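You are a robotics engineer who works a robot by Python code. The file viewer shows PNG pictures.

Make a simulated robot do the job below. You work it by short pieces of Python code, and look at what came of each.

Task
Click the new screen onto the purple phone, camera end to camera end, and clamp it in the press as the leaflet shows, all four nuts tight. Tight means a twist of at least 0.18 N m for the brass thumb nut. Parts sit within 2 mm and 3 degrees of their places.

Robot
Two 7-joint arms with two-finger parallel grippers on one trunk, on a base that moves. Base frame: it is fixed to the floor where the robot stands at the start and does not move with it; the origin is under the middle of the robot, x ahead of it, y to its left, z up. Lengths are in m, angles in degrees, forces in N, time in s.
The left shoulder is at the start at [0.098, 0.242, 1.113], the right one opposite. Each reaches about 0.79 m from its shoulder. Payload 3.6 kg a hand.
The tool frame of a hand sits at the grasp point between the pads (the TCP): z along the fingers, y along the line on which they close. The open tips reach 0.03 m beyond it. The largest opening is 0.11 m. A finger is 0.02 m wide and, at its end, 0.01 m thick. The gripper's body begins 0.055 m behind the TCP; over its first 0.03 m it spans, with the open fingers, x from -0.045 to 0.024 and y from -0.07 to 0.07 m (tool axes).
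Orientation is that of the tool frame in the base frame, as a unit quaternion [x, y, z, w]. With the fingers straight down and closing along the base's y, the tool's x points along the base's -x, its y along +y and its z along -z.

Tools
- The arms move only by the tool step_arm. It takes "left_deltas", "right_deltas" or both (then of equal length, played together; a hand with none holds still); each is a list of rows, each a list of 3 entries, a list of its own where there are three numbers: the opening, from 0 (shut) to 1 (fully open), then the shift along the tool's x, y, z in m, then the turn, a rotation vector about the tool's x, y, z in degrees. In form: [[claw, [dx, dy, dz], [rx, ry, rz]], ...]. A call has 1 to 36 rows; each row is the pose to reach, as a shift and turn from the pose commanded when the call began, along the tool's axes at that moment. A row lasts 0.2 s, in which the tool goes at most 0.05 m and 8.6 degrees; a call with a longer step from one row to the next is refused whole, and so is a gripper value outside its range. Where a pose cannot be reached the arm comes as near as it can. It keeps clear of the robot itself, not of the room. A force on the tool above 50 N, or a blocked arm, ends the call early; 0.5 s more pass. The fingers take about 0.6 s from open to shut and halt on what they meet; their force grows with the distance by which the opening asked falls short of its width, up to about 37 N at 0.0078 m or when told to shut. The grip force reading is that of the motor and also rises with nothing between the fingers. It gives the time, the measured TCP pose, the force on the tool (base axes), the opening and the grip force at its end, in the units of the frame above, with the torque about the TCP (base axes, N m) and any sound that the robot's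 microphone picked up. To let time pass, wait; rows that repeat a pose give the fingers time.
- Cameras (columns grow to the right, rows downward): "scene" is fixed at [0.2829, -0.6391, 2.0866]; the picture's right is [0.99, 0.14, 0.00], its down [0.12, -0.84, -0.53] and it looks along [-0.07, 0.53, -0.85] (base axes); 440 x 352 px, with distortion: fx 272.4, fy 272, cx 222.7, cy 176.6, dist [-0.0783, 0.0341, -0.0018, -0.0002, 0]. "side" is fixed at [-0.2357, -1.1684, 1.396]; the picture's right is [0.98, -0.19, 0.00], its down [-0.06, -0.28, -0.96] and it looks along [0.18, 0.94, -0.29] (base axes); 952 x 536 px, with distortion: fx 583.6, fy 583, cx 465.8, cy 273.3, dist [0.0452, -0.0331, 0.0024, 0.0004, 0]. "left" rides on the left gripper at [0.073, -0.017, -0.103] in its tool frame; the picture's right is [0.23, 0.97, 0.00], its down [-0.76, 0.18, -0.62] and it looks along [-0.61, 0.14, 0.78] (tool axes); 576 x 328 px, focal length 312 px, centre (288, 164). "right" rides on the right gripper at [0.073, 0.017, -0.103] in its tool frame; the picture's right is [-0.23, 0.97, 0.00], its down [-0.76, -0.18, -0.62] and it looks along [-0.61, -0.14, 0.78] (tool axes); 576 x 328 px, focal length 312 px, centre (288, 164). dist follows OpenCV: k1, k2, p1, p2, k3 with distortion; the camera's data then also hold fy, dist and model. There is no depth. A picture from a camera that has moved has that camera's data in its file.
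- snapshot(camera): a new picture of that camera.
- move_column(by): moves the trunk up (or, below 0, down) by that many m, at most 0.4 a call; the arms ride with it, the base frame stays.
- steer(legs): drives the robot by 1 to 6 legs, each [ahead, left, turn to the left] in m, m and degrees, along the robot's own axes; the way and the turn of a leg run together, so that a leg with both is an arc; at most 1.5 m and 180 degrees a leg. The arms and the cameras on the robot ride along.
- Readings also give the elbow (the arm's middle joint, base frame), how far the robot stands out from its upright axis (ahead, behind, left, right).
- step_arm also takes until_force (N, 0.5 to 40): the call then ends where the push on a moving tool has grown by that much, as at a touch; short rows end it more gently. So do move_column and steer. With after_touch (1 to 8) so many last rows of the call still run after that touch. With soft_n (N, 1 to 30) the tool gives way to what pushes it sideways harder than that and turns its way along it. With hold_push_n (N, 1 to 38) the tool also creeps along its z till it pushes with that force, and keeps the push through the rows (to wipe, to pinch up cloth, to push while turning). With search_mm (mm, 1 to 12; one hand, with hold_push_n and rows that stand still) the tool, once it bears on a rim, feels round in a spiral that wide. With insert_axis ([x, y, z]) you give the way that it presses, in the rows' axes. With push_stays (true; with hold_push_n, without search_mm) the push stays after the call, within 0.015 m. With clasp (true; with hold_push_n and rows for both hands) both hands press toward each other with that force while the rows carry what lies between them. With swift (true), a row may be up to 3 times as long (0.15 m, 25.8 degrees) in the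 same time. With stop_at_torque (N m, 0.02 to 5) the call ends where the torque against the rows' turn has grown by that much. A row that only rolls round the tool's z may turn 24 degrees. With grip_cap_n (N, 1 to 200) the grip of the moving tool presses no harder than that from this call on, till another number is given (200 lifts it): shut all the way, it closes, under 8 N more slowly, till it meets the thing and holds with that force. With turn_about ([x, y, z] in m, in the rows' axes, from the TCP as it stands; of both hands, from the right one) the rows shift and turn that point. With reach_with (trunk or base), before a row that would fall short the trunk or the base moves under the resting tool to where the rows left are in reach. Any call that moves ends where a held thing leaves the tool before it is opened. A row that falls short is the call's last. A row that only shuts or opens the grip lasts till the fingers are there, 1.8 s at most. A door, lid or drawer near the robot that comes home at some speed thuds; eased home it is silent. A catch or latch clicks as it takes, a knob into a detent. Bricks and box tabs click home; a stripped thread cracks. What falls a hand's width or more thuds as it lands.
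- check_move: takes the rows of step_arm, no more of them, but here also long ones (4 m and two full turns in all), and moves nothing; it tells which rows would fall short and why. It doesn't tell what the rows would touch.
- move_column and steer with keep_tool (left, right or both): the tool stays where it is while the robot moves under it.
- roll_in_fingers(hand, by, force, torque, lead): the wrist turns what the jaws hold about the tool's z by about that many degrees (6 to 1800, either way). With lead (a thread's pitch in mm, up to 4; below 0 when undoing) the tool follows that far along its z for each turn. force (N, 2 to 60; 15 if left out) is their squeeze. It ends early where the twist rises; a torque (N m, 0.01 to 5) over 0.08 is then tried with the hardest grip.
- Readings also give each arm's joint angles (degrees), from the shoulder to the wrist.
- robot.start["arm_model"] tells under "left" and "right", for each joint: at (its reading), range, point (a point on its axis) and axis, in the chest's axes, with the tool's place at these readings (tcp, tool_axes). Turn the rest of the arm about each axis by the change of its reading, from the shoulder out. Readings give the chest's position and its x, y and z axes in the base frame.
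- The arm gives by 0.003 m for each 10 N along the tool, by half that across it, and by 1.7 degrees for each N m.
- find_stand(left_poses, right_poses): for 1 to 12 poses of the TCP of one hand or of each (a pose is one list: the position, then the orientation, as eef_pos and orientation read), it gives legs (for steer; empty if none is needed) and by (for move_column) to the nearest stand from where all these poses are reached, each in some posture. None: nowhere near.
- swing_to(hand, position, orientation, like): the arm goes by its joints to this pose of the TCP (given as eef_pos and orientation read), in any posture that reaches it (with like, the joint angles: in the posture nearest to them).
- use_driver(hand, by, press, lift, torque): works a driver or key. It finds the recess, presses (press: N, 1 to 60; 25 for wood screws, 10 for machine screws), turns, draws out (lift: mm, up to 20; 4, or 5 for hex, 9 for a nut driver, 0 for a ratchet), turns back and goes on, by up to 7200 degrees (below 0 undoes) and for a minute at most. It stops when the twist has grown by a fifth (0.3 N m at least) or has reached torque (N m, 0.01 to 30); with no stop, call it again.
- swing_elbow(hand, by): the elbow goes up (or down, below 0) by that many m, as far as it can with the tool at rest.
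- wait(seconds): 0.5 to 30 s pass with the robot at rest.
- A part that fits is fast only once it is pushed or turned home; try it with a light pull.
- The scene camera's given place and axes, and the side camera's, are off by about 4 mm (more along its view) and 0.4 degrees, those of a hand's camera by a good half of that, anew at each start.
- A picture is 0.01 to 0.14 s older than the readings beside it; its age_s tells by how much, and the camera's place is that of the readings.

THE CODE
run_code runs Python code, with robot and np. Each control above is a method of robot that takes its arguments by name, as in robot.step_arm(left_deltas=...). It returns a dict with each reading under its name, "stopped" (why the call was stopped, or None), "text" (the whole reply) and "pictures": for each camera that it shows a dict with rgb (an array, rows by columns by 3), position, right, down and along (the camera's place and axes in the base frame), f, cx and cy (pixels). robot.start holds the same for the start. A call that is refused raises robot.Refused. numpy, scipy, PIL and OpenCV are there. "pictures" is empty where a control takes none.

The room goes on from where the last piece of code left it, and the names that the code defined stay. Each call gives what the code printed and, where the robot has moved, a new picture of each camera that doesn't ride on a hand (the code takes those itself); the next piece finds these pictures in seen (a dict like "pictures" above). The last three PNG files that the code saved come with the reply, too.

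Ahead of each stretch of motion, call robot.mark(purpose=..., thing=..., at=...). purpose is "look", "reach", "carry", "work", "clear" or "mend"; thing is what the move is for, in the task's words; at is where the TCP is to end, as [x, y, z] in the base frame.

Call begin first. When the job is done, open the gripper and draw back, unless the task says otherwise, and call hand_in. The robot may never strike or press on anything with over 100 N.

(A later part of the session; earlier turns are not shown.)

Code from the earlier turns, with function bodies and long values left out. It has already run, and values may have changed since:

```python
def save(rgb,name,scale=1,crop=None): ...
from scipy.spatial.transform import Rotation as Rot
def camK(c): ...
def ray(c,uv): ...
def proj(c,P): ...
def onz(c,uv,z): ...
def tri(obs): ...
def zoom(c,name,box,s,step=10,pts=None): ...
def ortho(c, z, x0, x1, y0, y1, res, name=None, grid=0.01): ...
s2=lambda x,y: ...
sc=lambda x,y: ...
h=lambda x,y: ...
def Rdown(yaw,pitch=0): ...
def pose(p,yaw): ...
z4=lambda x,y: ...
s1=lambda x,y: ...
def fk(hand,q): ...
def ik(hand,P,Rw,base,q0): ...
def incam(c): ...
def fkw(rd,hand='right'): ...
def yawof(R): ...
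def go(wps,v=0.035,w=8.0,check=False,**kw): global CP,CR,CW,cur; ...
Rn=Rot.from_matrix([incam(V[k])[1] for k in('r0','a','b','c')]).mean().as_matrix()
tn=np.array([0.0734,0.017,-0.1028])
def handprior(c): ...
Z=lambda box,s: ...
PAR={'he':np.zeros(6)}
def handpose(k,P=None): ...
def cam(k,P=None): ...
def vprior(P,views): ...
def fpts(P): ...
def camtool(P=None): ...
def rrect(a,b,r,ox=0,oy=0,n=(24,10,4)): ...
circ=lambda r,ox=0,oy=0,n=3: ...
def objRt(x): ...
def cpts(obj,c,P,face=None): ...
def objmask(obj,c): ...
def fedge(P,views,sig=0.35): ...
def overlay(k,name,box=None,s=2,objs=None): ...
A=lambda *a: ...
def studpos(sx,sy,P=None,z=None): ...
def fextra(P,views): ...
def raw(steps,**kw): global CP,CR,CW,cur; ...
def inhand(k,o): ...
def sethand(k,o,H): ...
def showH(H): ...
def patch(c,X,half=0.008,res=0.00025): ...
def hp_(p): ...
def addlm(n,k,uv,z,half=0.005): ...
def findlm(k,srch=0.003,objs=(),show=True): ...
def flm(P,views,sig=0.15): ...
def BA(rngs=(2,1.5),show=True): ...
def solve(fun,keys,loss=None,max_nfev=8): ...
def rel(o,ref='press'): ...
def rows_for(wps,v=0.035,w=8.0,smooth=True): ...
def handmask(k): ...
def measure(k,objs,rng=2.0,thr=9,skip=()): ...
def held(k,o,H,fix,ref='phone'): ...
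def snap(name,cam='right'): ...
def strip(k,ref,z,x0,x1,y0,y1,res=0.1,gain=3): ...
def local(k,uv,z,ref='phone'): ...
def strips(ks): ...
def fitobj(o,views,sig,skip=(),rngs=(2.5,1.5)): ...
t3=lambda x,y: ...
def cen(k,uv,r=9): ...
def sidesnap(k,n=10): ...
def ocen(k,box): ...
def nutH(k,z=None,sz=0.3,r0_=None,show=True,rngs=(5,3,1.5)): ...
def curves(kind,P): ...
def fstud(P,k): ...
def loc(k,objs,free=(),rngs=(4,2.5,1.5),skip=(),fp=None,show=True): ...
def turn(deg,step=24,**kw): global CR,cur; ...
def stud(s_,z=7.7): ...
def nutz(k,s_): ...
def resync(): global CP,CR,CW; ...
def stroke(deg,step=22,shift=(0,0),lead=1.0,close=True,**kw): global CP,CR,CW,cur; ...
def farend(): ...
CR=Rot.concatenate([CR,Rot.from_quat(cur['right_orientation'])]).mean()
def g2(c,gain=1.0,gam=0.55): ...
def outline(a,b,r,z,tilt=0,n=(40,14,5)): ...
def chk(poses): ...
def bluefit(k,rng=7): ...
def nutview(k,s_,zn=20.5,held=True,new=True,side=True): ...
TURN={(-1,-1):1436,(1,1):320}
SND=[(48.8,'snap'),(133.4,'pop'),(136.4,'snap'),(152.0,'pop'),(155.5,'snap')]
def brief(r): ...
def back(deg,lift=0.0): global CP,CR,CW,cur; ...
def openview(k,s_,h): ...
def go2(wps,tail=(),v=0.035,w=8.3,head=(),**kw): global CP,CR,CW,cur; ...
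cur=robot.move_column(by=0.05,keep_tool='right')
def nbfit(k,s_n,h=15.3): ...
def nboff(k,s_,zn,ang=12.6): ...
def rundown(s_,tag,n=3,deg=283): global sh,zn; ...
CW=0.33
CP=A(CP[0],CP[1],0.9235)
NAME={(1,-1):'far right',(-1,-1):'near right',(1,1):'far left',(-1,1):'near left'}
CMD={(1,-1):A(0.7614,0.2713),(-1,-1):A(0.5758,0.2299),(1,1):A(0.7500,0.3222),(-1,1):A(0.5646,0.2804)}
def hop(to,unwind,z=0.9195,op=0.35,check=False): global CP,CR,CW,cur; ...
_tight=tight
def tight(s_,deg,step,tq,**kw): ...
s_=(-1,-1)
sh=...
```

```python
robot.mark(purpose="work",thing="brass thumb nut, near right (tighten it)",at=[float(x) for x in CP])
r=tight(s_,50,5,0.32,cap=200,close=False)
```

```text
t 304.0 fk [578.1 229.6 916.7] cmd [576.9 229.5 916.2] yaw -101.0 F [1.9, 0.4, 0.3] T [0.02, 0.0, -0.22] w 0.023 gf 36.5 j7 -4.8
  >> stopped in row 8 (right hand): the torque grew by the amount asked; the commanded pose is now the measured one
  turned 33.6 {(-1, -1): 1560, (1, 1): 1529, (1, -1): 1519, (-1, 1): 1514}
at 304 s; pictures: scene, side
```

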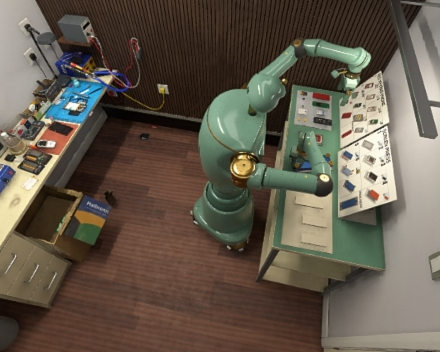

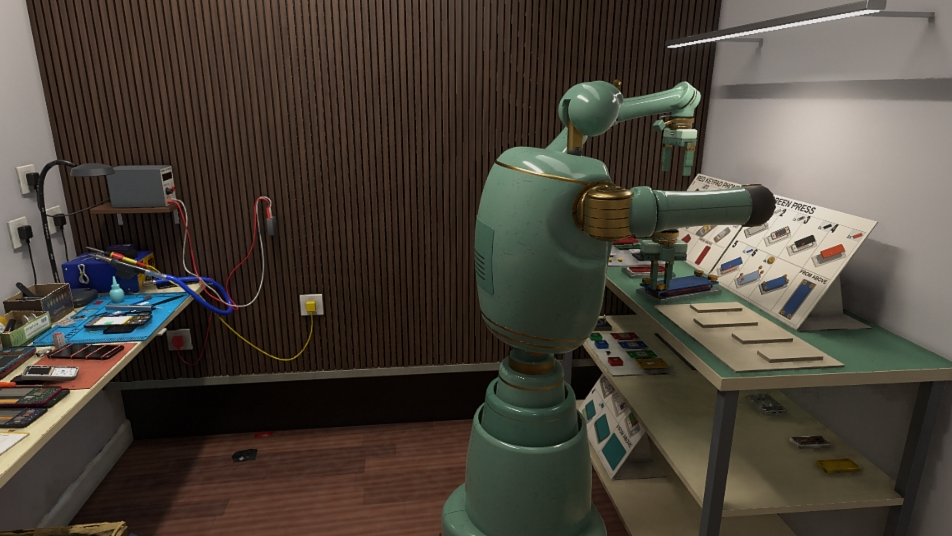

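```python
def nudge(s_,deg,step=5,close=False,shift=(0,0),cap=200):
    """plain short turn; the twist that the wrist still holds at its end is what the nut takes"""
    global cur,CR,CP,CW
    n=int(np.ceil(abs(deg)/step));sx_,sy_=shift[0]*1e-3,shift[1]*1e-3
    rows=([[CW,[sx_,sy_,0],[0,0,0]]] if any(shift) else [])+([[0,[sx_,sy_,0],[0,0,0]]] if close else [])
    rows+=[[0,[sx_,sy_,1e-3*deg/360*(i+1)/n],[0,0,deg*(i+1)/n]] for i in range(n)]
    y0=yawof(Rot.from_quat(cur['right_orientation']))
    cur=robot.step_arm(right_deltas=rows,grip_cap_n=cap);CW=0.0
    d=(y0-yawof(Rot.from_quat(cur['right_orientation']))+90)%360-90
    CP=CP+CR.apply(rows[-1][1]);CR=CR*Rot.from_rotvec([0,0,deg],degrees=True);TURN[s_]+=round(d);brief(cur);print('  turned %.1f'%d,TURN)
    if cur['stopped']: resync()
    return cur
def twist(n=8):
    rs=[robot.snapshot(camera='right') for i in range(n)]
    for r_ in rs:
        for l in r_['text'].split('\n'):
            if l.startswith('heard'): print('  >>',r_.get('t'),l)
    if 'right_torque' in rs[0]: T_=np.array([r_['right_torque'] for r_ in rs]);print('  twist',T_[:,2],'mean',T_.mean(0))
    else: print(rs[0]['text'])
r=nudge(s_,4);twist()
```

```text
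t 304.6 fk [577.8 229.6 916.4] cmd [577.1 229.7 916.6] yaw -103.9 F [1.2, 0.1, 1.7] T [-0.05, -0.04, 0.33] w 0.0231 gf 36.4 j7 -2.1
  turned 2.9 {(-1, -1): 1563, (1, 1): 1529, (1, -1): 1519, (-1, 1): 1514}
taken
at 305 s; pictures: scene, side
```

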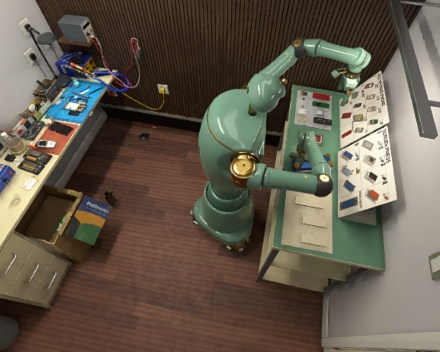

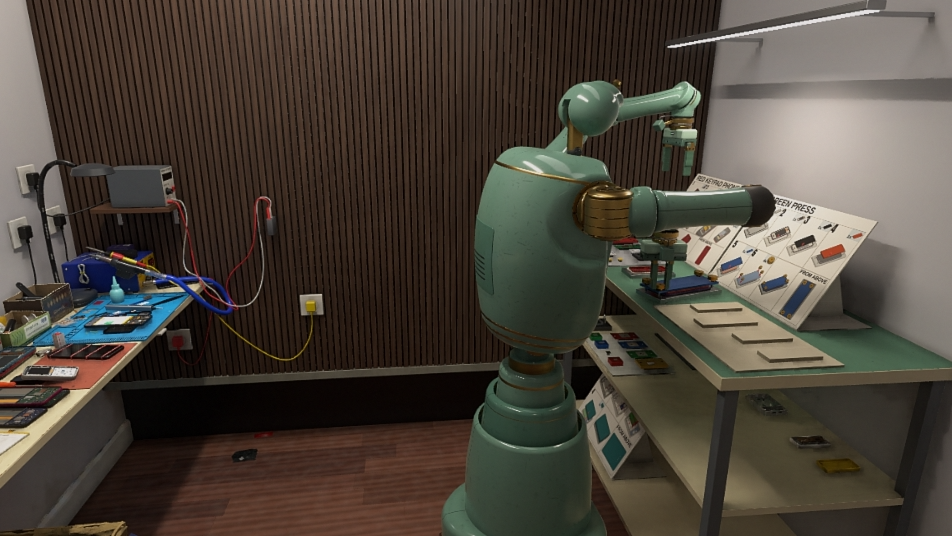

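```python
s_=(1,1)
if hop(s_,75,z=0.9180):
    PAR['o_ptop']=A(662.9,275.9,883.5,12.6);sh,zn=openview('T4',s_,14.9);print(sh,zn)
    if np.linalg.norm(sh)<3:
        robot.mark(purpose="work",thing="brass thumb nut, far left (tighten it)",at=[float(x) for x in CP])
        r=nudge(s_,26,step=7,close=True,shift=tuple(sh*0.6) if np.linalg.norm(sh)>1.5 else (0,0))
```

```text
t 307.7 fk [749.2 323.3 917.6] cmd [750.  322.2 918. ] yaw -29.5 F [-0.3, 0.4, 0.2] T [-0.03, -0.03, 0.02] w 0.0381 gf 0.1 j7 -117.1
  q [103.2, -16.5, -109.4, 46.7, -101.1, 92.7, -117.1]
T4 hand [748.1 323.9 919.1] plate [663.09 276.66 883.44  12.63] stud [750.5 323. ] in hand [-2.52  0.62 20.77] nut top over plate 14.89, miss 0.19
[-2.9233  0.5702] 20.802966370602213
t 309.4 fk [750.9 323.2 918.3] cmd [751.7 321.6 917.9] yaw -55.4 F [0.4, 0.7, 1.2] T [-0.03, -0.02, 0.06] w 0.0231 gf 37.2 j7 -91.3
  turned 25.9 {(-1, -1): 1563, (1, 1): 1555, (1, -1): 1519, (-1, 1): 1514}
at 309 s; pictures: scene, side, r.png
```

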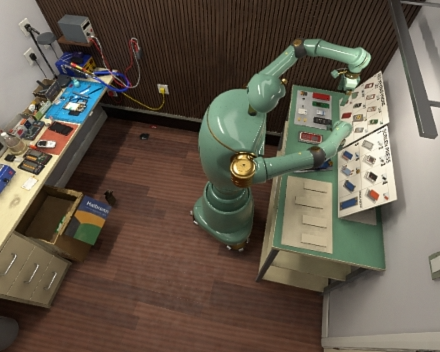

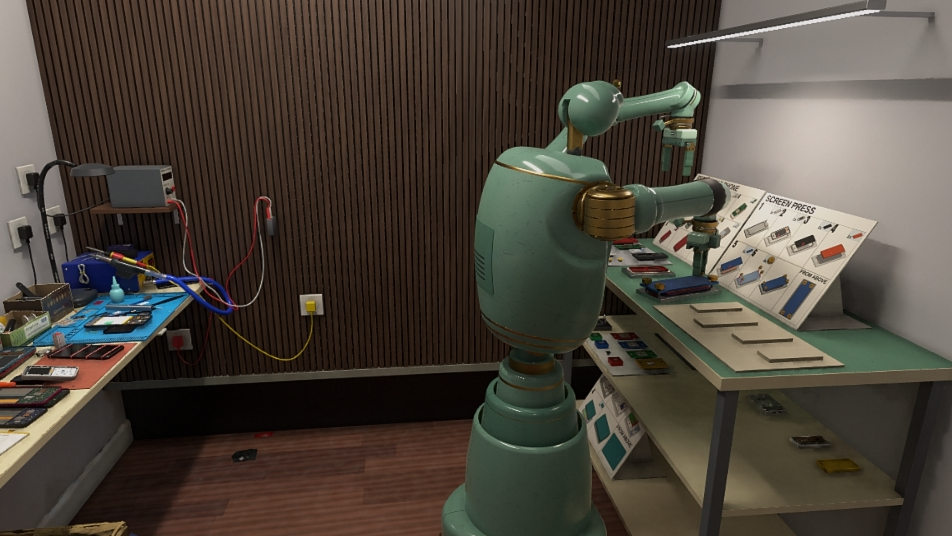

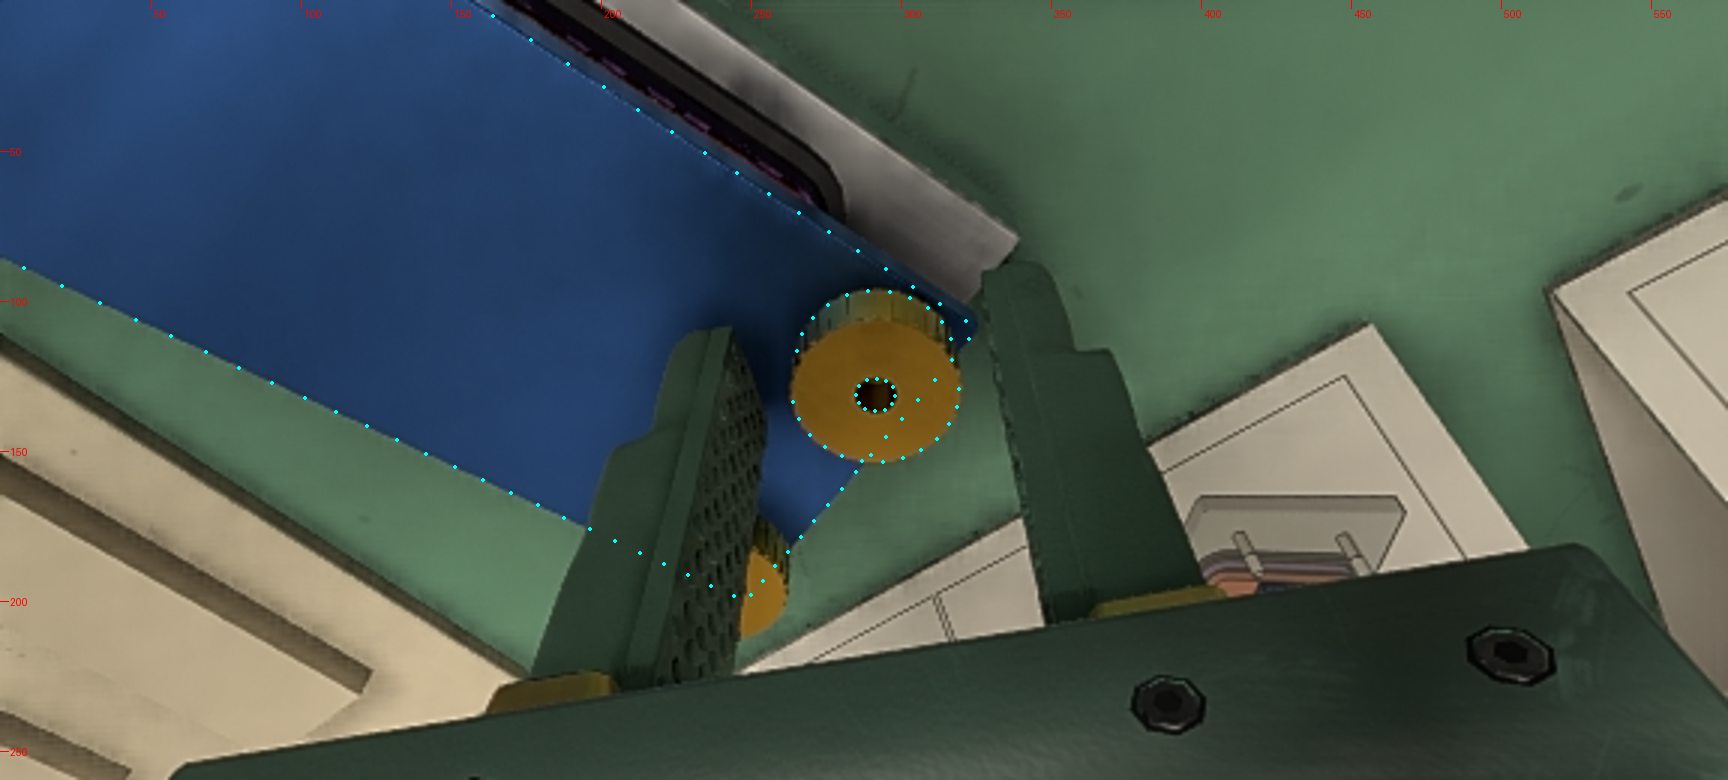

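```python
r=tight(s_,120,6,0.22,cap=200,close=False)
if r['stopped']: r=nudge(s_,4)
```

```text
t 310.3 fk [750.8 323.3 918. ] cmd [751.7 321.6 917.9] yaw -59.5 F [1.1, 0.5, -0.5] T [-0.02, 0.02, -0.21] w 0.0231 gf 36.7 j7 -87.1
  >> stopped in row 3 (right hand): the torque grew by the amount asked; the commanded pose is now the measured one
  turned 4.1 {(-1, -1): 1563, (1, 1): 1559, (1, -1): 1519, (-1, 1): 1514}
t 310.8 fk [751.2 323.1 917.9] cmd [750.3 323.6 917.9] yaw -62.4 F [-1.5, 2.2, 0.9] T [0.01, -0.03, 0.37] w 0.0232 gf 37.6 j7 -84.3
  turned 2.9 {(-1, -1): 1563, (1, 1): 1562, (1, -1): 1519, (-1, 1): 1514}
at 311 s; pictures: scene, side
```

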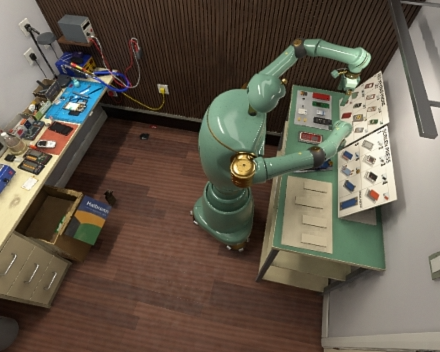

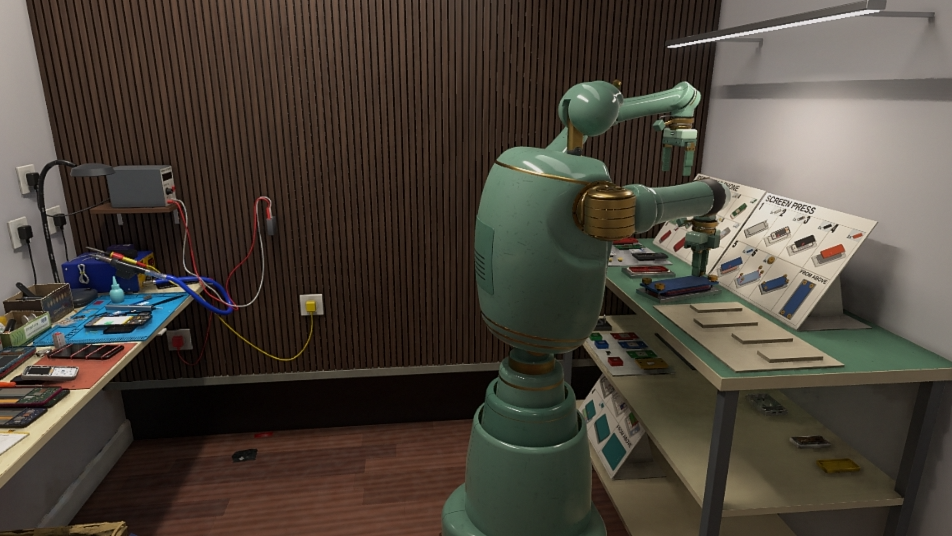

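```python
def finish(to,unwind,k,z=0.918,tq=0.26,deg=110):
    global s_,sh,zn
    s_=to
    if not hop(s_,unwind,z=z): return False
    PAR['o_ptop']=A(662.9,275.9,883.5,12.6);sh,zn=openview(k,s_,14.9);print(sh,zn)
    if np.linalg.norm(sh)>3.5: return False
    robot.mark(purpose="work",thing="brass thumb nut, %s (tighten it)"%NAME[s_],at=[float(x) for x in CP])
    r=tight(s_,deg,6,tq,cap=200,shift=tuple(sh*0.6) if np.linalg.norm(sh)>1.5 else (0,0))
    if not r['stopped']: return False
    nudge(s_,4);return True
ok=finish((1,-1),35,'T5')
```

```text
t 313.2 fk [761.7 270.7 917.9] cmd [761.4 271.3 918. ] yaw -28.3 F [1.2, 0.2, -0.3] T [-0.02, -0.01, 0.02] w 0.0381 gf 0.0 j7 -116.4
  q [105.1, -6.4, -110.0, 58.0, -100.9, 89.8, -116.4]
T5 hand [760.7 270.9 918. ] plate [662.59 275.99 883.54  12.78] stud [761.3 271.9] in hand [-0.43  1.34 19.56] nut top over plate 15.41, miss 0.28
[-0.8343  1.293 ] 19.57033035771324
t 316.5 fk [762.6 271.6 917.4] cmd [762.2 271.7 917.9] yaw -62.5 F [-2.6, 0.2, -0.1] T [0.09, 0.01, -0.15] w 0.0231 gf 37.0 j7 -83.3
  >> stopped in row 9 (right hand): the torque grew by the amount asked; the commanded pose is now the measured one
  turned 34.2 {(-1, -1): 1563, (1, 1): 1562, (1, -1): 1553, (-1, 1): 1514}
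t 316.9 fk [762.9 271.6 917.3] cmd [762.2 271.6 917.3] yaw -65.3 F [-2.2, -0.7, 1.5] T [-0.02, -0.04, 0.27] w 0.0231 gf 37.1 j7 -80.6
  turned 2.8 {(-1, -1): 1563, (1, 1): 1562, (1, -1): 1556, (-1, 1): 1514}
at 317 s; pictures: scene, side, r.png
```

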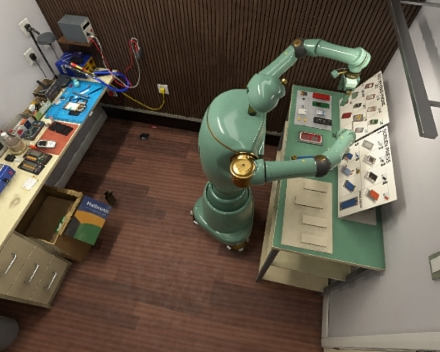

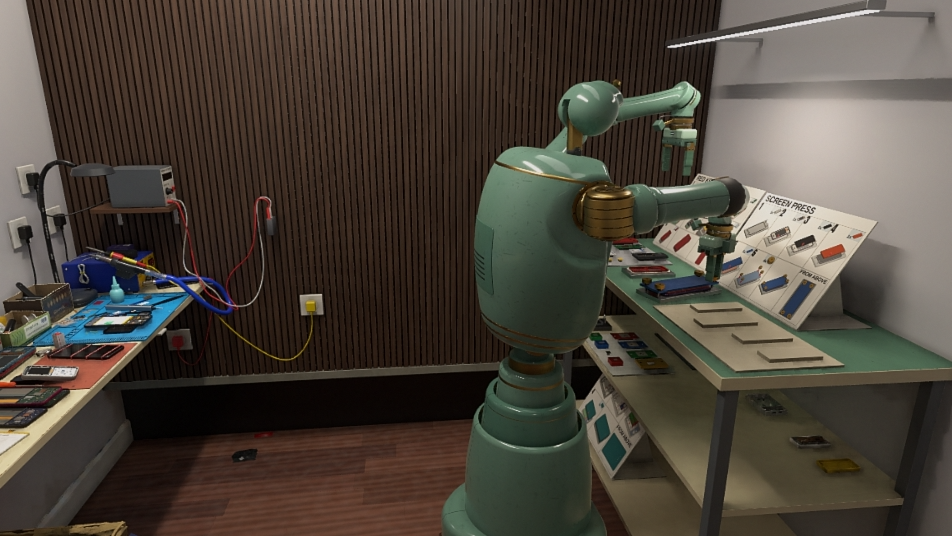

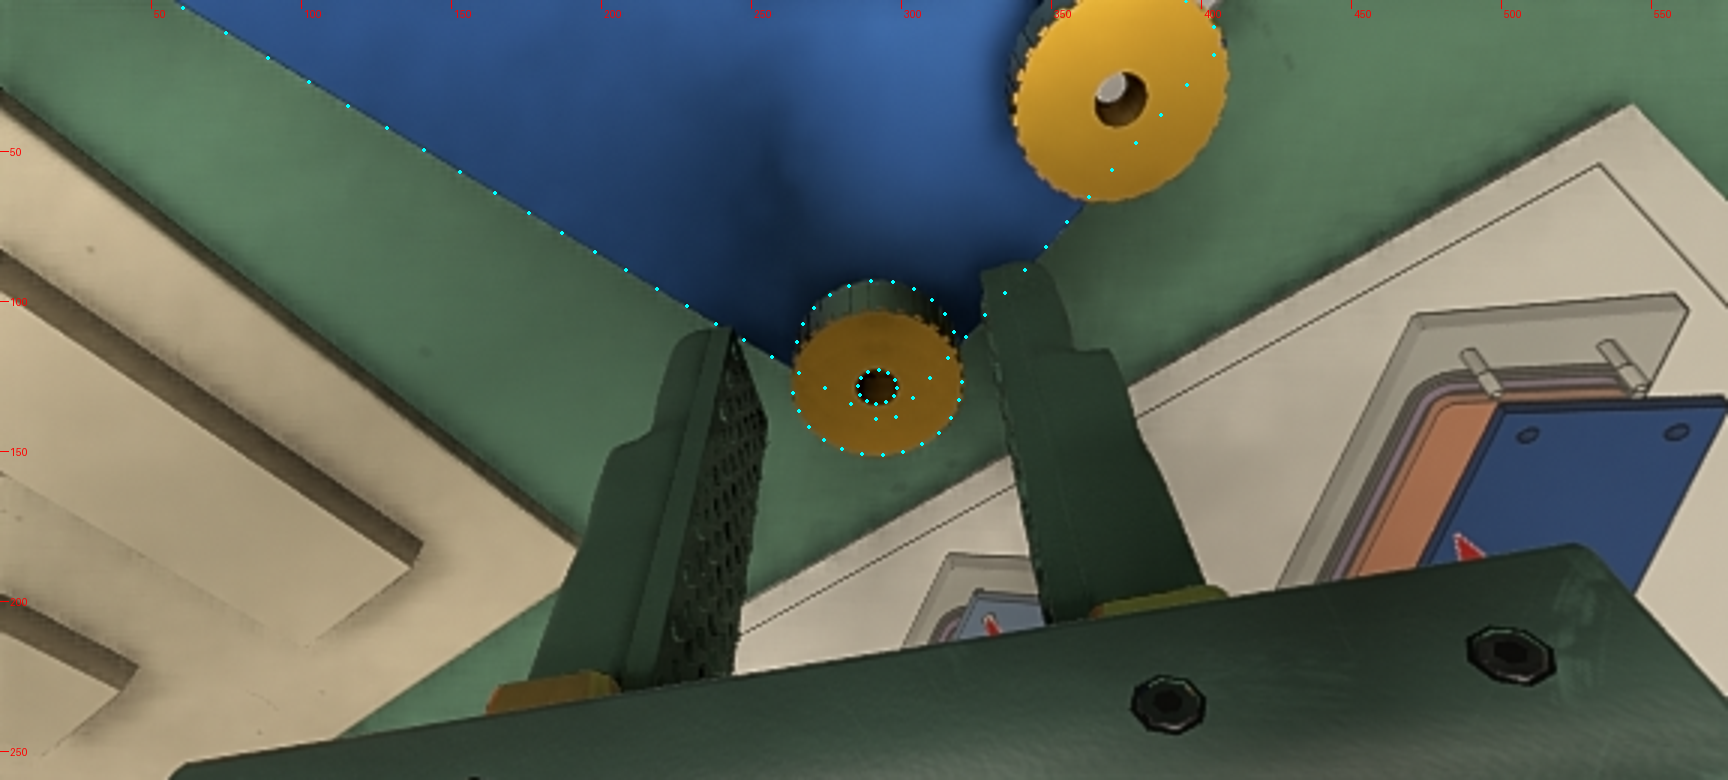

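```python
r=nudge(s_,6,step=3)
ok=finish((-1,1),95,'T6',tq=0.30)
farend();print(SND)
```

```text
t 317.7 fk [761.1 270.  918.2] cmd [762.2 271.6 917.3] yaw -71.6 F [-2.3, -0.5, 2.4] T [-0.02, -0.03, 0.3] w 0.0231 gf 37.0 j7 -74.5
  turned 6.3 {(-1, -1): 1563, (1, 1): 1562, (1, -1): 1562, (-1, 1): 1514}
t 320.9 fk [563.4 276.7 918.1] cmd [564.6 280.4 918. ] yaw 23.1 F [0.1, -0.7, -1.0] T [-0.02, 0.0, -0.02] w 0.0379 gf 0.1 j7 -121.5
  q [112.6, -1.8, -109.5, 105.9, -105.7, 80.2, -121.5]
T6 hand [563.5 278.2 918.3] plate [662.12 275.64 883.46  12.32] stud [564.6 281.4] in hand [-1.51  2.08 19.91] nut top over plate 13.93, miss 0.60
[-1.9105  2.0325] 19.916182857333048
t 322.7 fk [564.6 278.7 918.8] cmd [565.2 282.  918. ] yaw 10.4 F [0.4, -0.7, 1.7] T [0.14, -0.06, -0.19] w 0.0231 gf 37.0 j7 -109.8
  >> stopped in row 6 (right hand): the torque grew by the amount asked; the commanded pose is now the measured one
  turned 12.6 {(-1, -1): 1563, (1, 1): 1562, (1, -1): 1562, (-1, 1): 1527}
t 323.2 fk [564.2 278.5 918.4] cmd [564.7 279.2 918.6] yaw 7.6 F [-0.8, -1.3, 1.3] T [0.03, 0.0, 0.35] w 0.0232 gf 37.0 j7 -107.2
  turned 2.9 {(-1, -1): 1563, (1, 1): 1562, (1, -1): 1562, (-1, 1): 1530}
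plate rows far, near [281.56 284.63]
[(48.8, 'snap'), (133.4, 'pop'), (136.4, 'snap'), (152.0, 'pop'), (155.5, 'snap'), (280.0, 'pop'), (287.0, 'snap'), (292.7, 'pop'), (300.0, 'snap')]
at 323 s; pictures: scene, side, r.png, z.png
```

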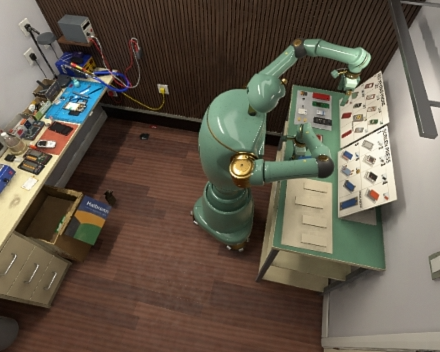

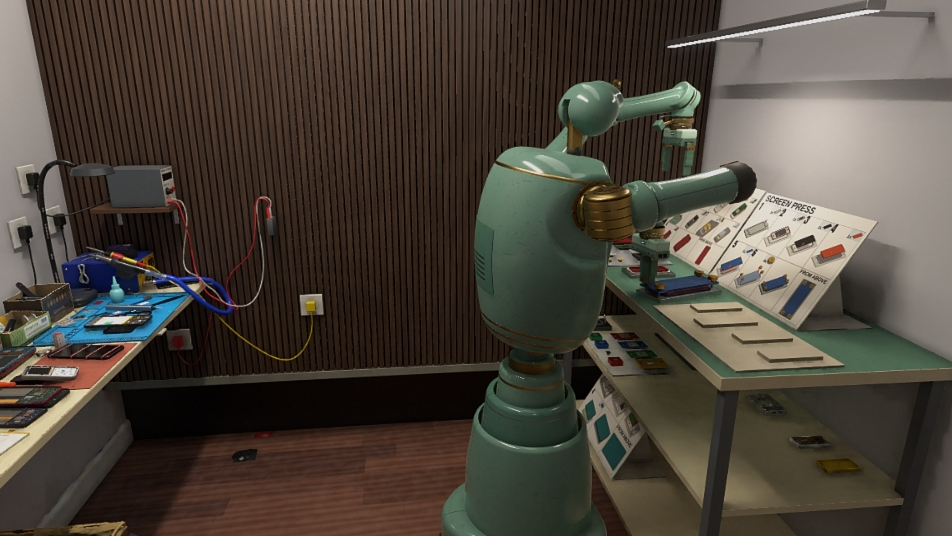

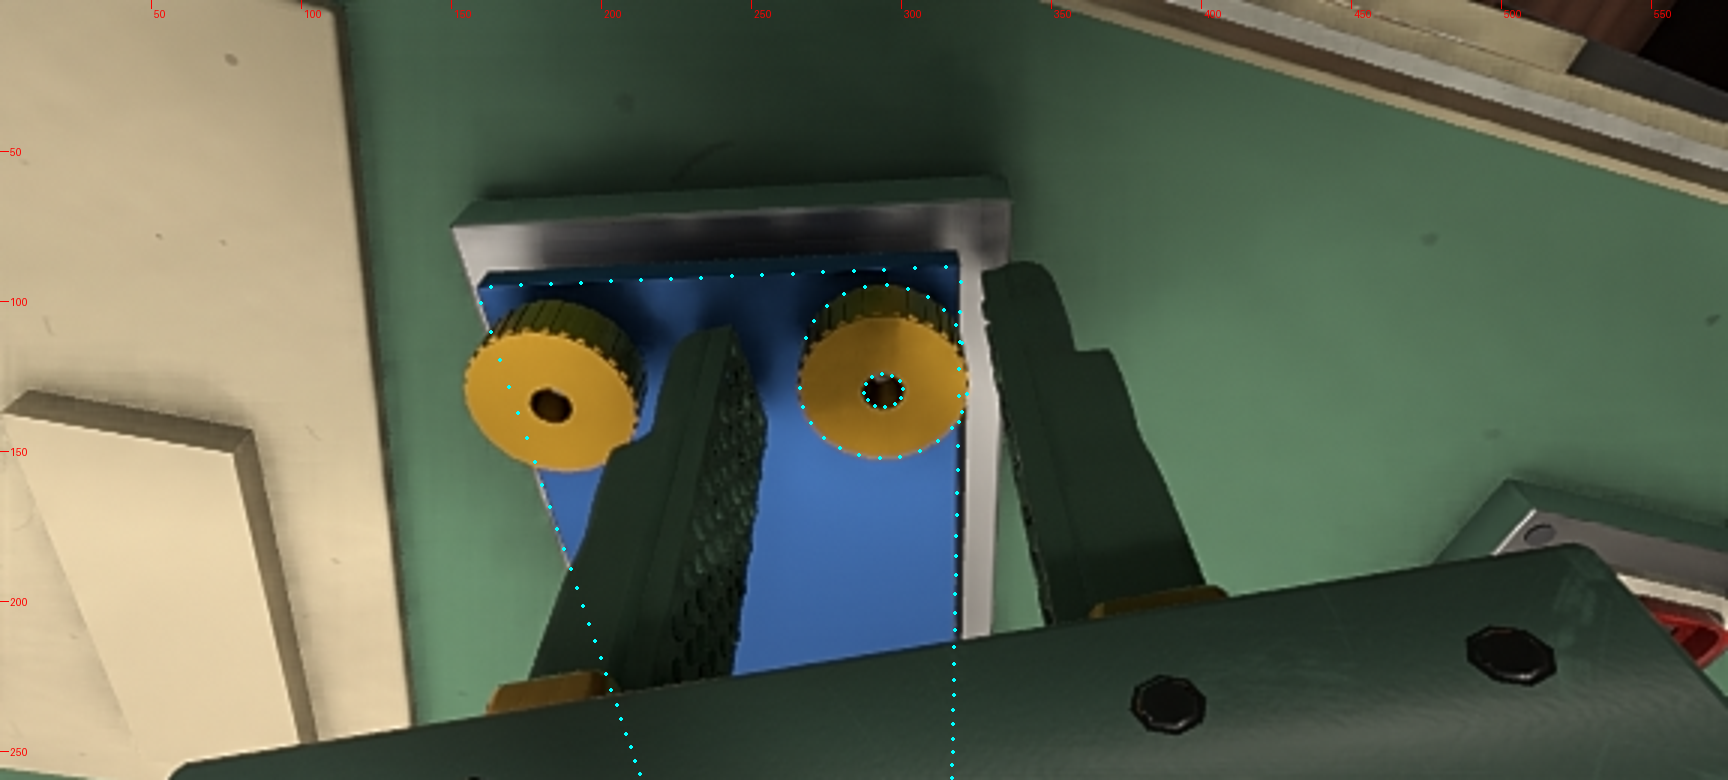

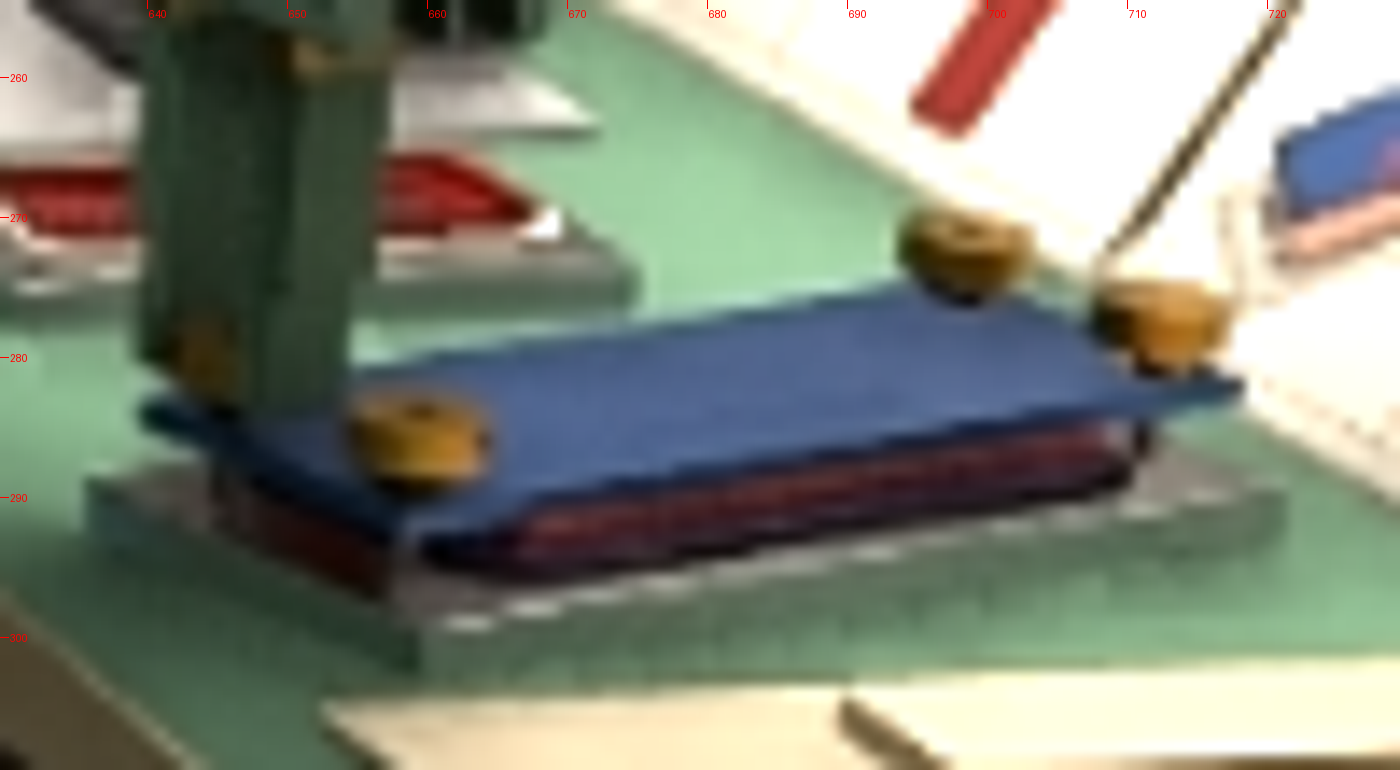

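```python
s_=(-1,-1)
if hop(s_,12,z=0.9185):
    PAR['o_ptop']=A(662.5,275.6,883.5,12.5);sh,zn=openview('T7',s_,14.9);print(sh,zn)
    if np.linalg.norm(sh)<3.5:
        robot.mark(purpose="work",thing="brass thumb nut, near right (try that it is still tight)",at=[float(x) for x in CP])
        r=nudge(s_,6,step=3,close=True,shift=tuple(sh*0.7) if np.linalg.norm(sh)>1.3 else (0,0))
```

```text
t 325.5 fk [575.8 230.5 918.9] cmd [575.8 229.9 918.5] yaw 19.0 F [0.3, 0.2, 0.7] T [-0.01, 0.02, -0.03] w 0.0383 gf 0.0 j7 -119.9
  q [113.1, 6.6, -110.8, 111.9, -107.4, 80.2, -119.9]
T7 hand [576.  231.9 919.3] plate [662.45 274.84 883.56  12.37] stud [576.2 229.8] in hand [ 0.94 -2.25 20.84] nut top over plate 14.24, miss 0.42
[ 0.5417 -2.2962] 20.84693270182445
t 327.0 fk [576.  227.8 918.1] cmd [575.9 228.3 918.5] yaw 13.6 F [-2.2, 0.5, 2.0] T [0.13, -0.02, 0.23] w 0.0243 gf 37.1 j7 -114.6
  turned 5.4 {(-1, -1): 1568, (1, 1): 1562, (1, -1): 1562, (-1, 1): 1530}
at 327 s; pictures: scene, side, r.png
```

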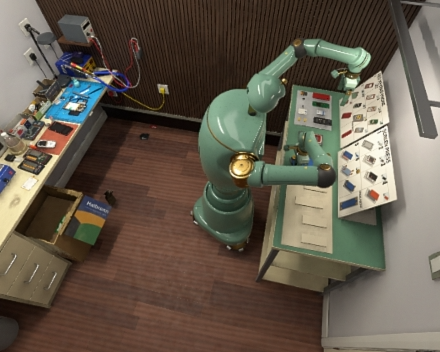

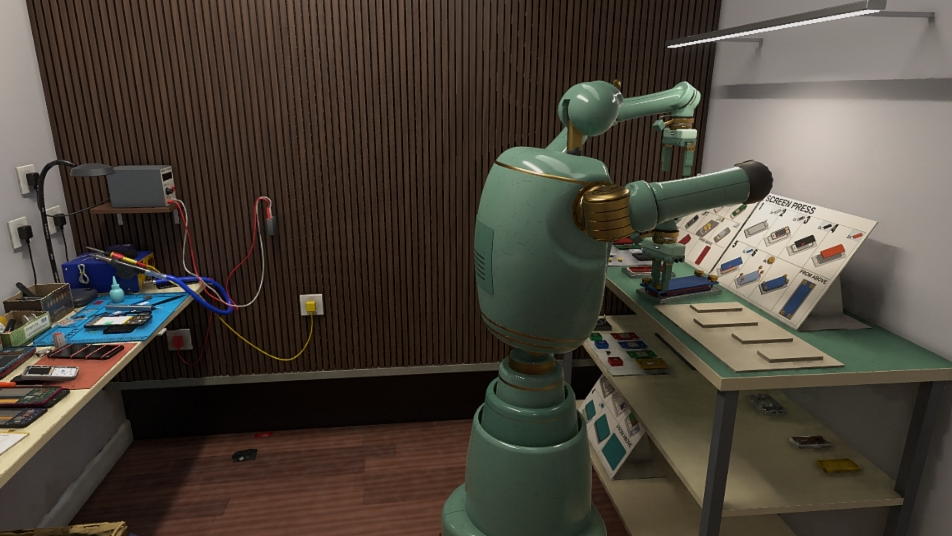

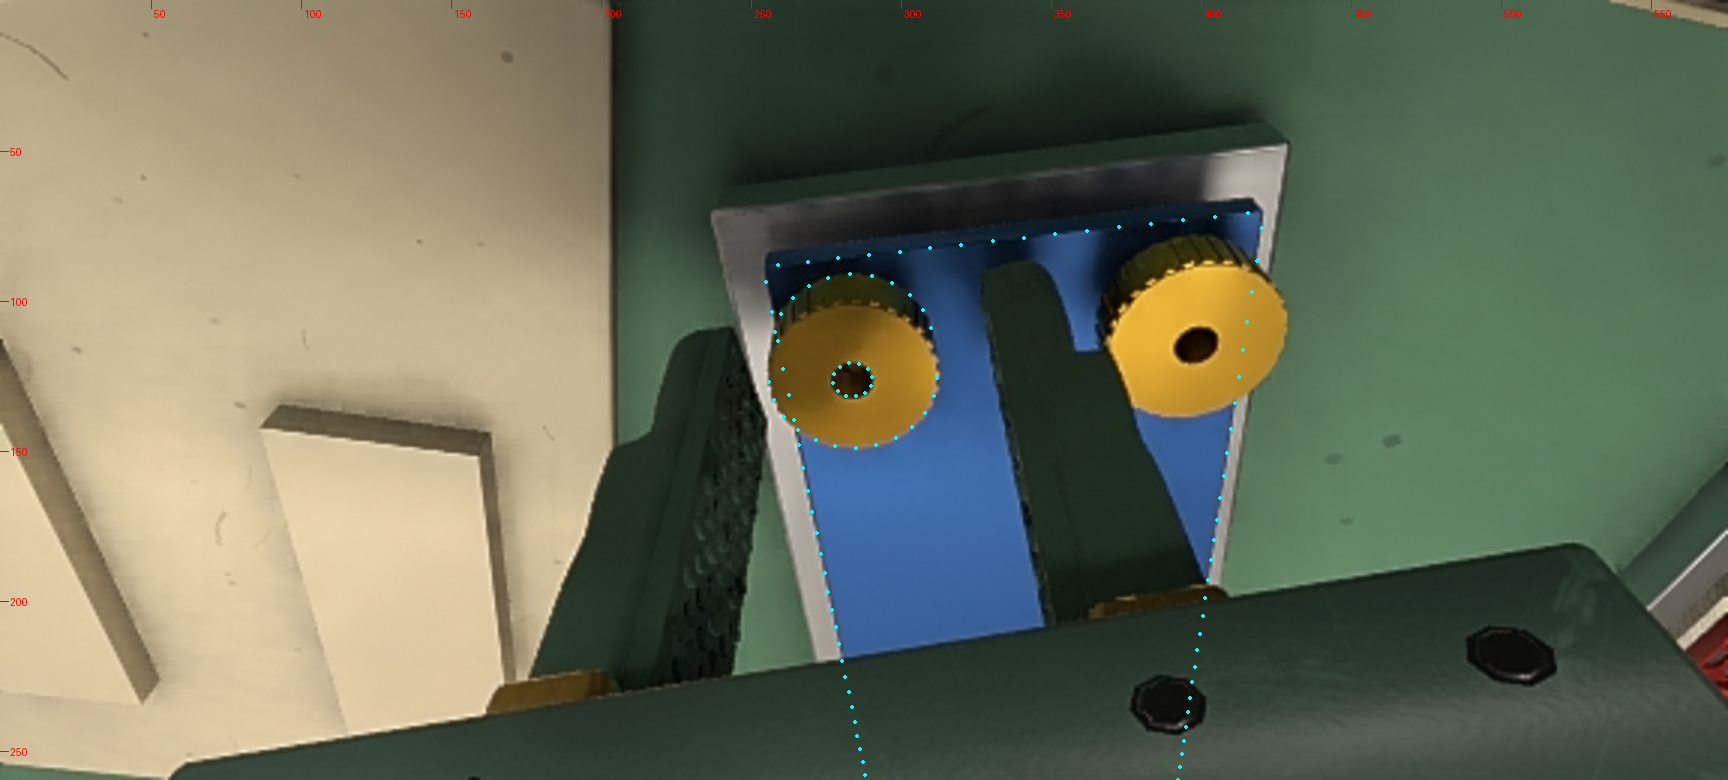

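```python
r=nudge(s_,4)
```

```text
t 327.5 fk [575.8 228.1 918. ] cmd [575.9 228.3 918.5] yaw 9.6 F [-1.3, -0.2, -0.9] T [0.17, 0.0, 0.28] w 0.0243 gf 36.7 j7 -110.8
  turned 3.9 {(-1, -1): 1572, (1, 1): 1562, (1, -1): 1562, (-1, 1): 1530}
at 327 s; pictures: scene, side
```

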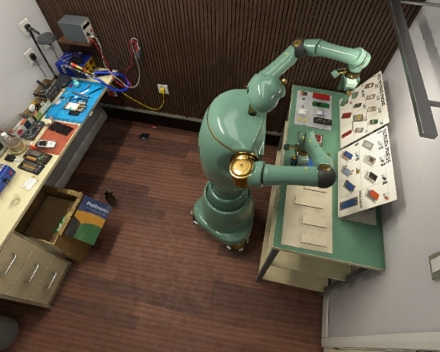

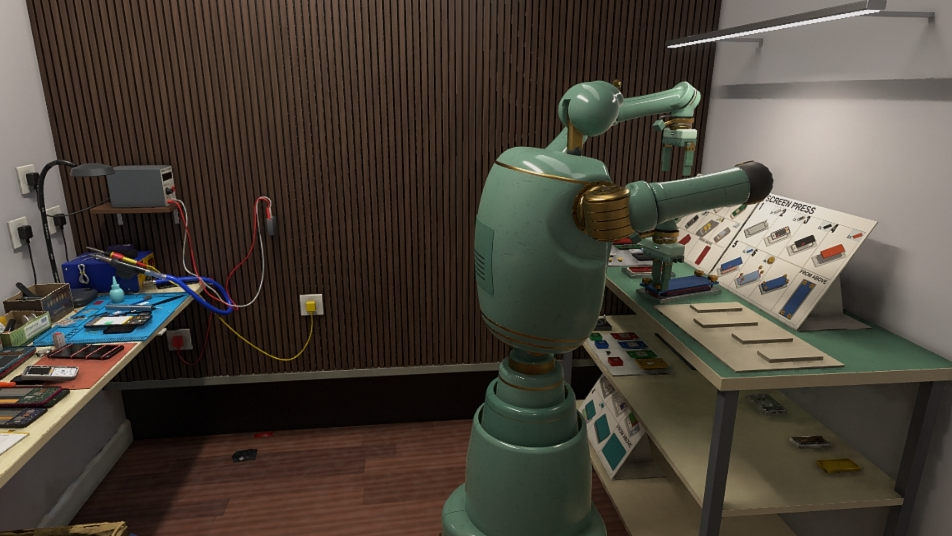

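```python
s_=(1,1)
CMD[s_]=A(0.7510,0.3220)
if hop(s_,-25,z=0.9180):
    PAR['o_ptop']=A(662.9,275.9,883.5,12.6);sh,zn=openview('T8',s_,14.9);print(sh,zn)
    if np.linalg.norm(sh)<3.5:
        robot.mark(purpose="work",thing="brass thumb nut, far left (try that it is still tight)",at=[float(x) for x in CP])
        r=nudge(s_,9,step=3,close=True,shift=tuple(sh*0.7) if np.linalg.norm(sh)>1.3 else (0,0))
```

```text
t 330.7 fk [750.2 324.4 917.7] cmd [751. 322. 918.] yaw -15.9 F [-0.5, 0.0, 0.3] T [-0.02, 0.02, 0.0] w 0.0386 gf 0.0 j7 -131.8
  q [104.0, -18.0, -112.2, 44.5, -97.5, 91.5, -131.8]
T8 hand [750.7 326.2 917.8] plate [663.02 275.95 883.45  12.44] stud [750.6 322. ] in hand [-0.88 -3.72 19.46] nut top over plate 14.64, miss 0.27
[-1.2813 -3.7657] 19.46969712846542
at 331 s; pictures: scene, side, r.png
```

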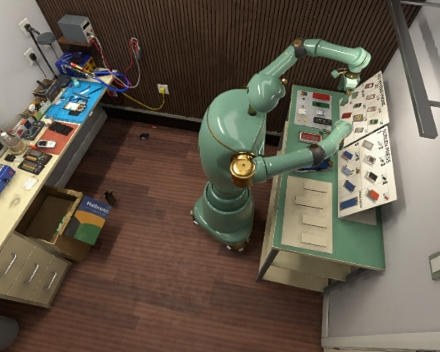

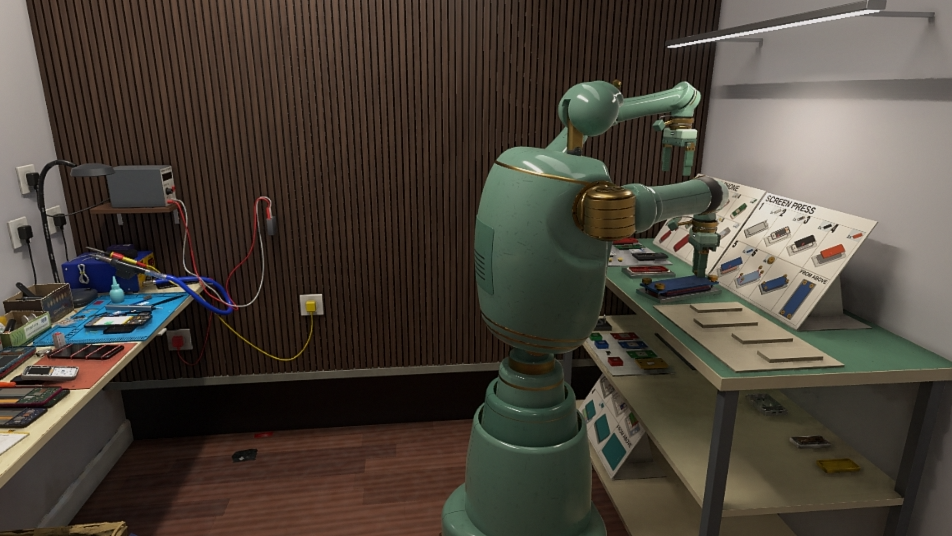

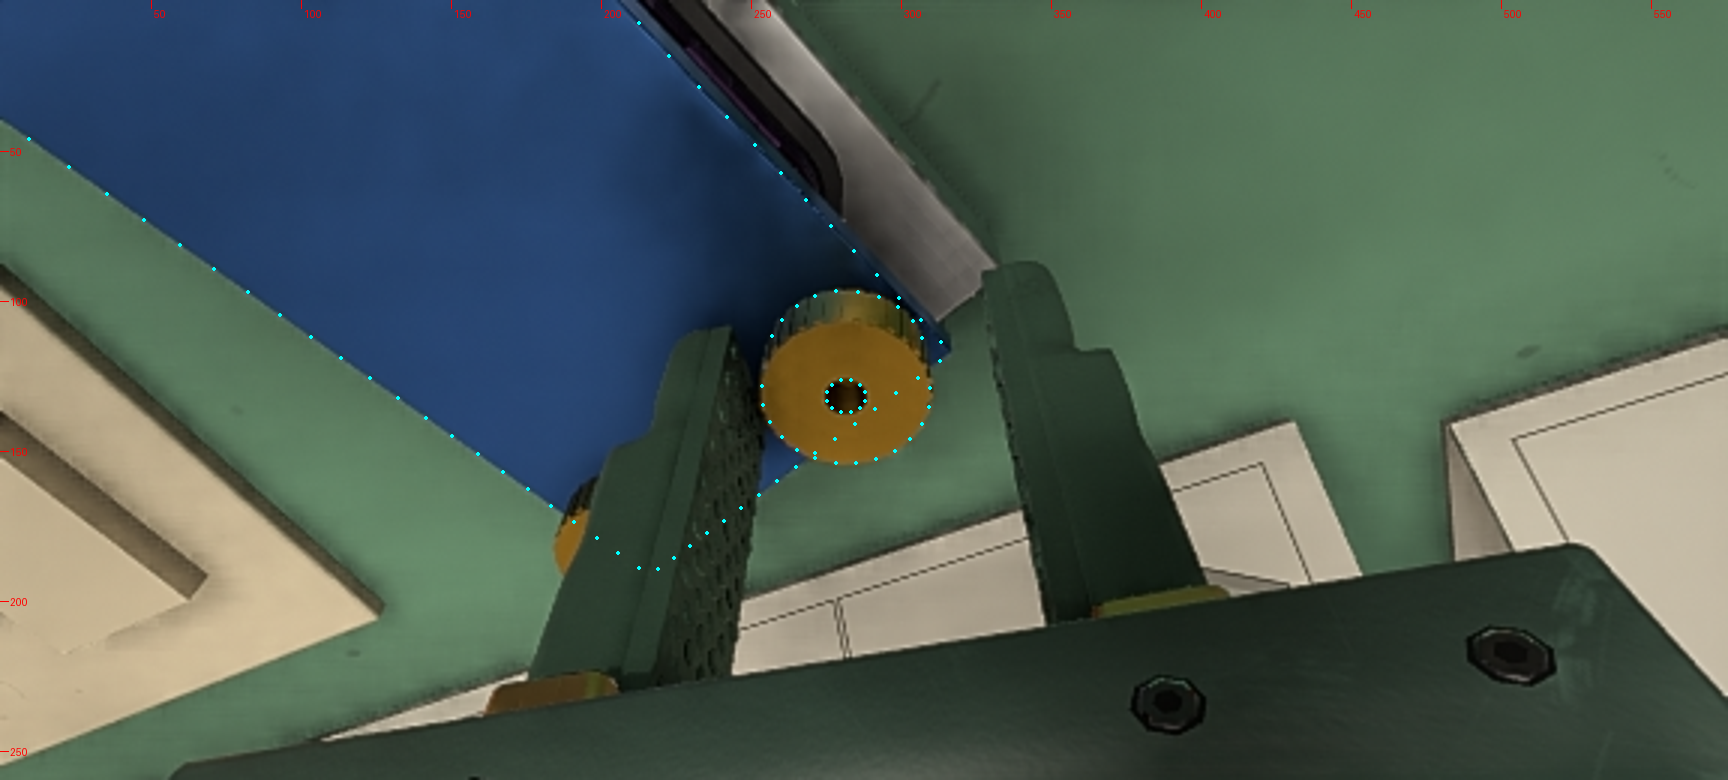

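```python
robot.mark(purpose="work",thing="brass thumb nut, far left (try that it is still tight)",at=[0.7506,0.3220,0.918])
r=nudge(s_,8,step=3,close=True,shift=tuple(sh*0.8))
```

```text
t 332.2 fk [750.2 322.1 918.2] cmd [751.1 318.8 918. ] yaw -23.3 F [2.9, 0.1, 1.8] T [-0.03, -0.05, 0.32] w 0.0232 gf 37.4 j7 -123.9
  turned 7.4 {(-1, -1): 1572, (1, 1): 1569, (1, -1): 1562, (-1, 1): 1530}
at 332 s; pictures: scene, side
```

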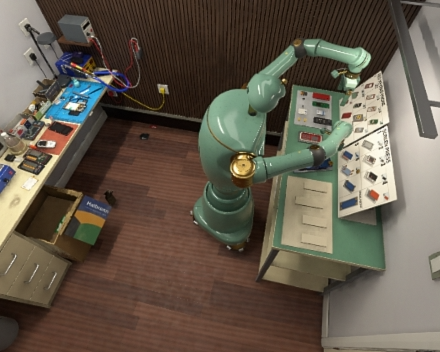

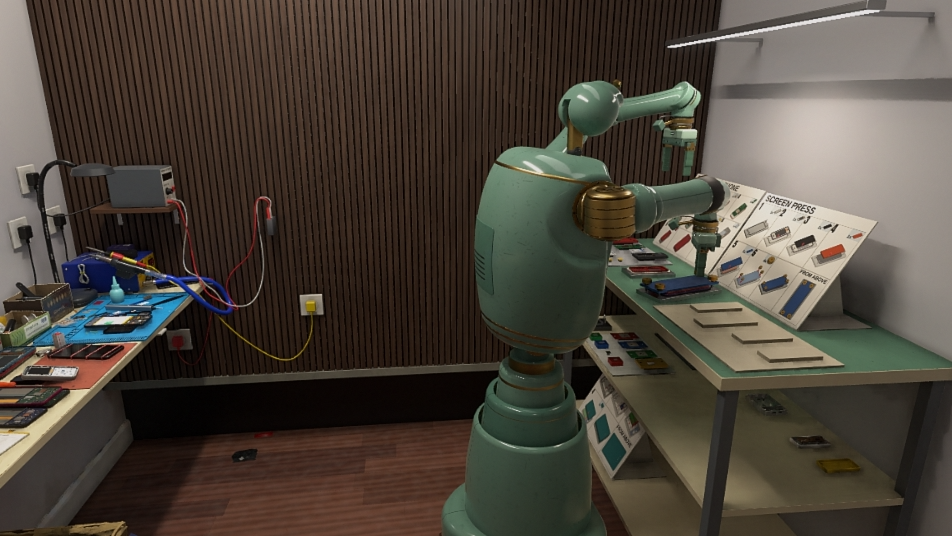

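```python
R,t=objRt(A(662.7,275.5,877.3,12.45))
Xp=(np.array([[-79,-36,-3],[0,-36,-3],[79,-36,-3],[-79,36,-3],[-107,-38,6],[107,-38,6]])@R.T+t)/1000
def camat(p,yaw):
    hR=Rdown(yaw).as_matrix();Rc=(hR@Rn.T).T;return dict(f=312,cx=288,cy=164,position=np.array(p)+hR@tn,right=Rc[0],down=Rc[1],along=Rc[2])
for p_,y_ in [((0.64,0.12,1.0),60),((0.62,0.10,0.99),50),((0.62,0.08,0.99),40),((0.60,0.10,0.98),30),((0.60,0.08,0.98),20),((0.58,0.10,0.98),20),((0.62,0.10,0.98),0)]:
    c=camat(p_,y_);d=(c['position']-Xp[1])@R;print(p_,y_,'angle %.0f'%np.degrees(np.arctan2(-d[1],d[2])),np.round(proj(c,Xp)).astype(int).tolist())
```

```text
(0.64, 0.12, 1.0) 60 angle 34 [[417, 103], [352, 165], [302, 213], [472, 144], [449, 79], [286, 233]]
(0.62, 0.1, 0.99) 50 angle 36 [[431, 119], [375, 185], [333, 234], [497, 149], [459, 94], [320, 255]]
(0.62, 0.08, 0.99) 40 angle 37 [[467, 106], [417, 180], [381, 232], [545, 126], [495, 77], [370, 254]]
(0.6, 0.1, 0.98) 30 angle 32 [[452, 98], [416, 179], [391, 236], [546, 105], [472, 65], [384, 259]]
(0.6, 0.08, 0.98) 20 angle 33 [[494, 74], [465, 162], [445, 224], [604, 64], [513, 36], [441, 248]]
(0.58, 0.1, 0.98) 20 angle 28 [[454, 97], [433, 178], [418, 235], [557, 88], [467, 64], [415, 258]]
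(0.62, 0.1, 0.98) 0 angle 24 [[490, -36], [498, 83], [502, 162], [644, -109], [491, -93], [507, 192]]
at 332 s; pictures: none, as the robot has not moved
```

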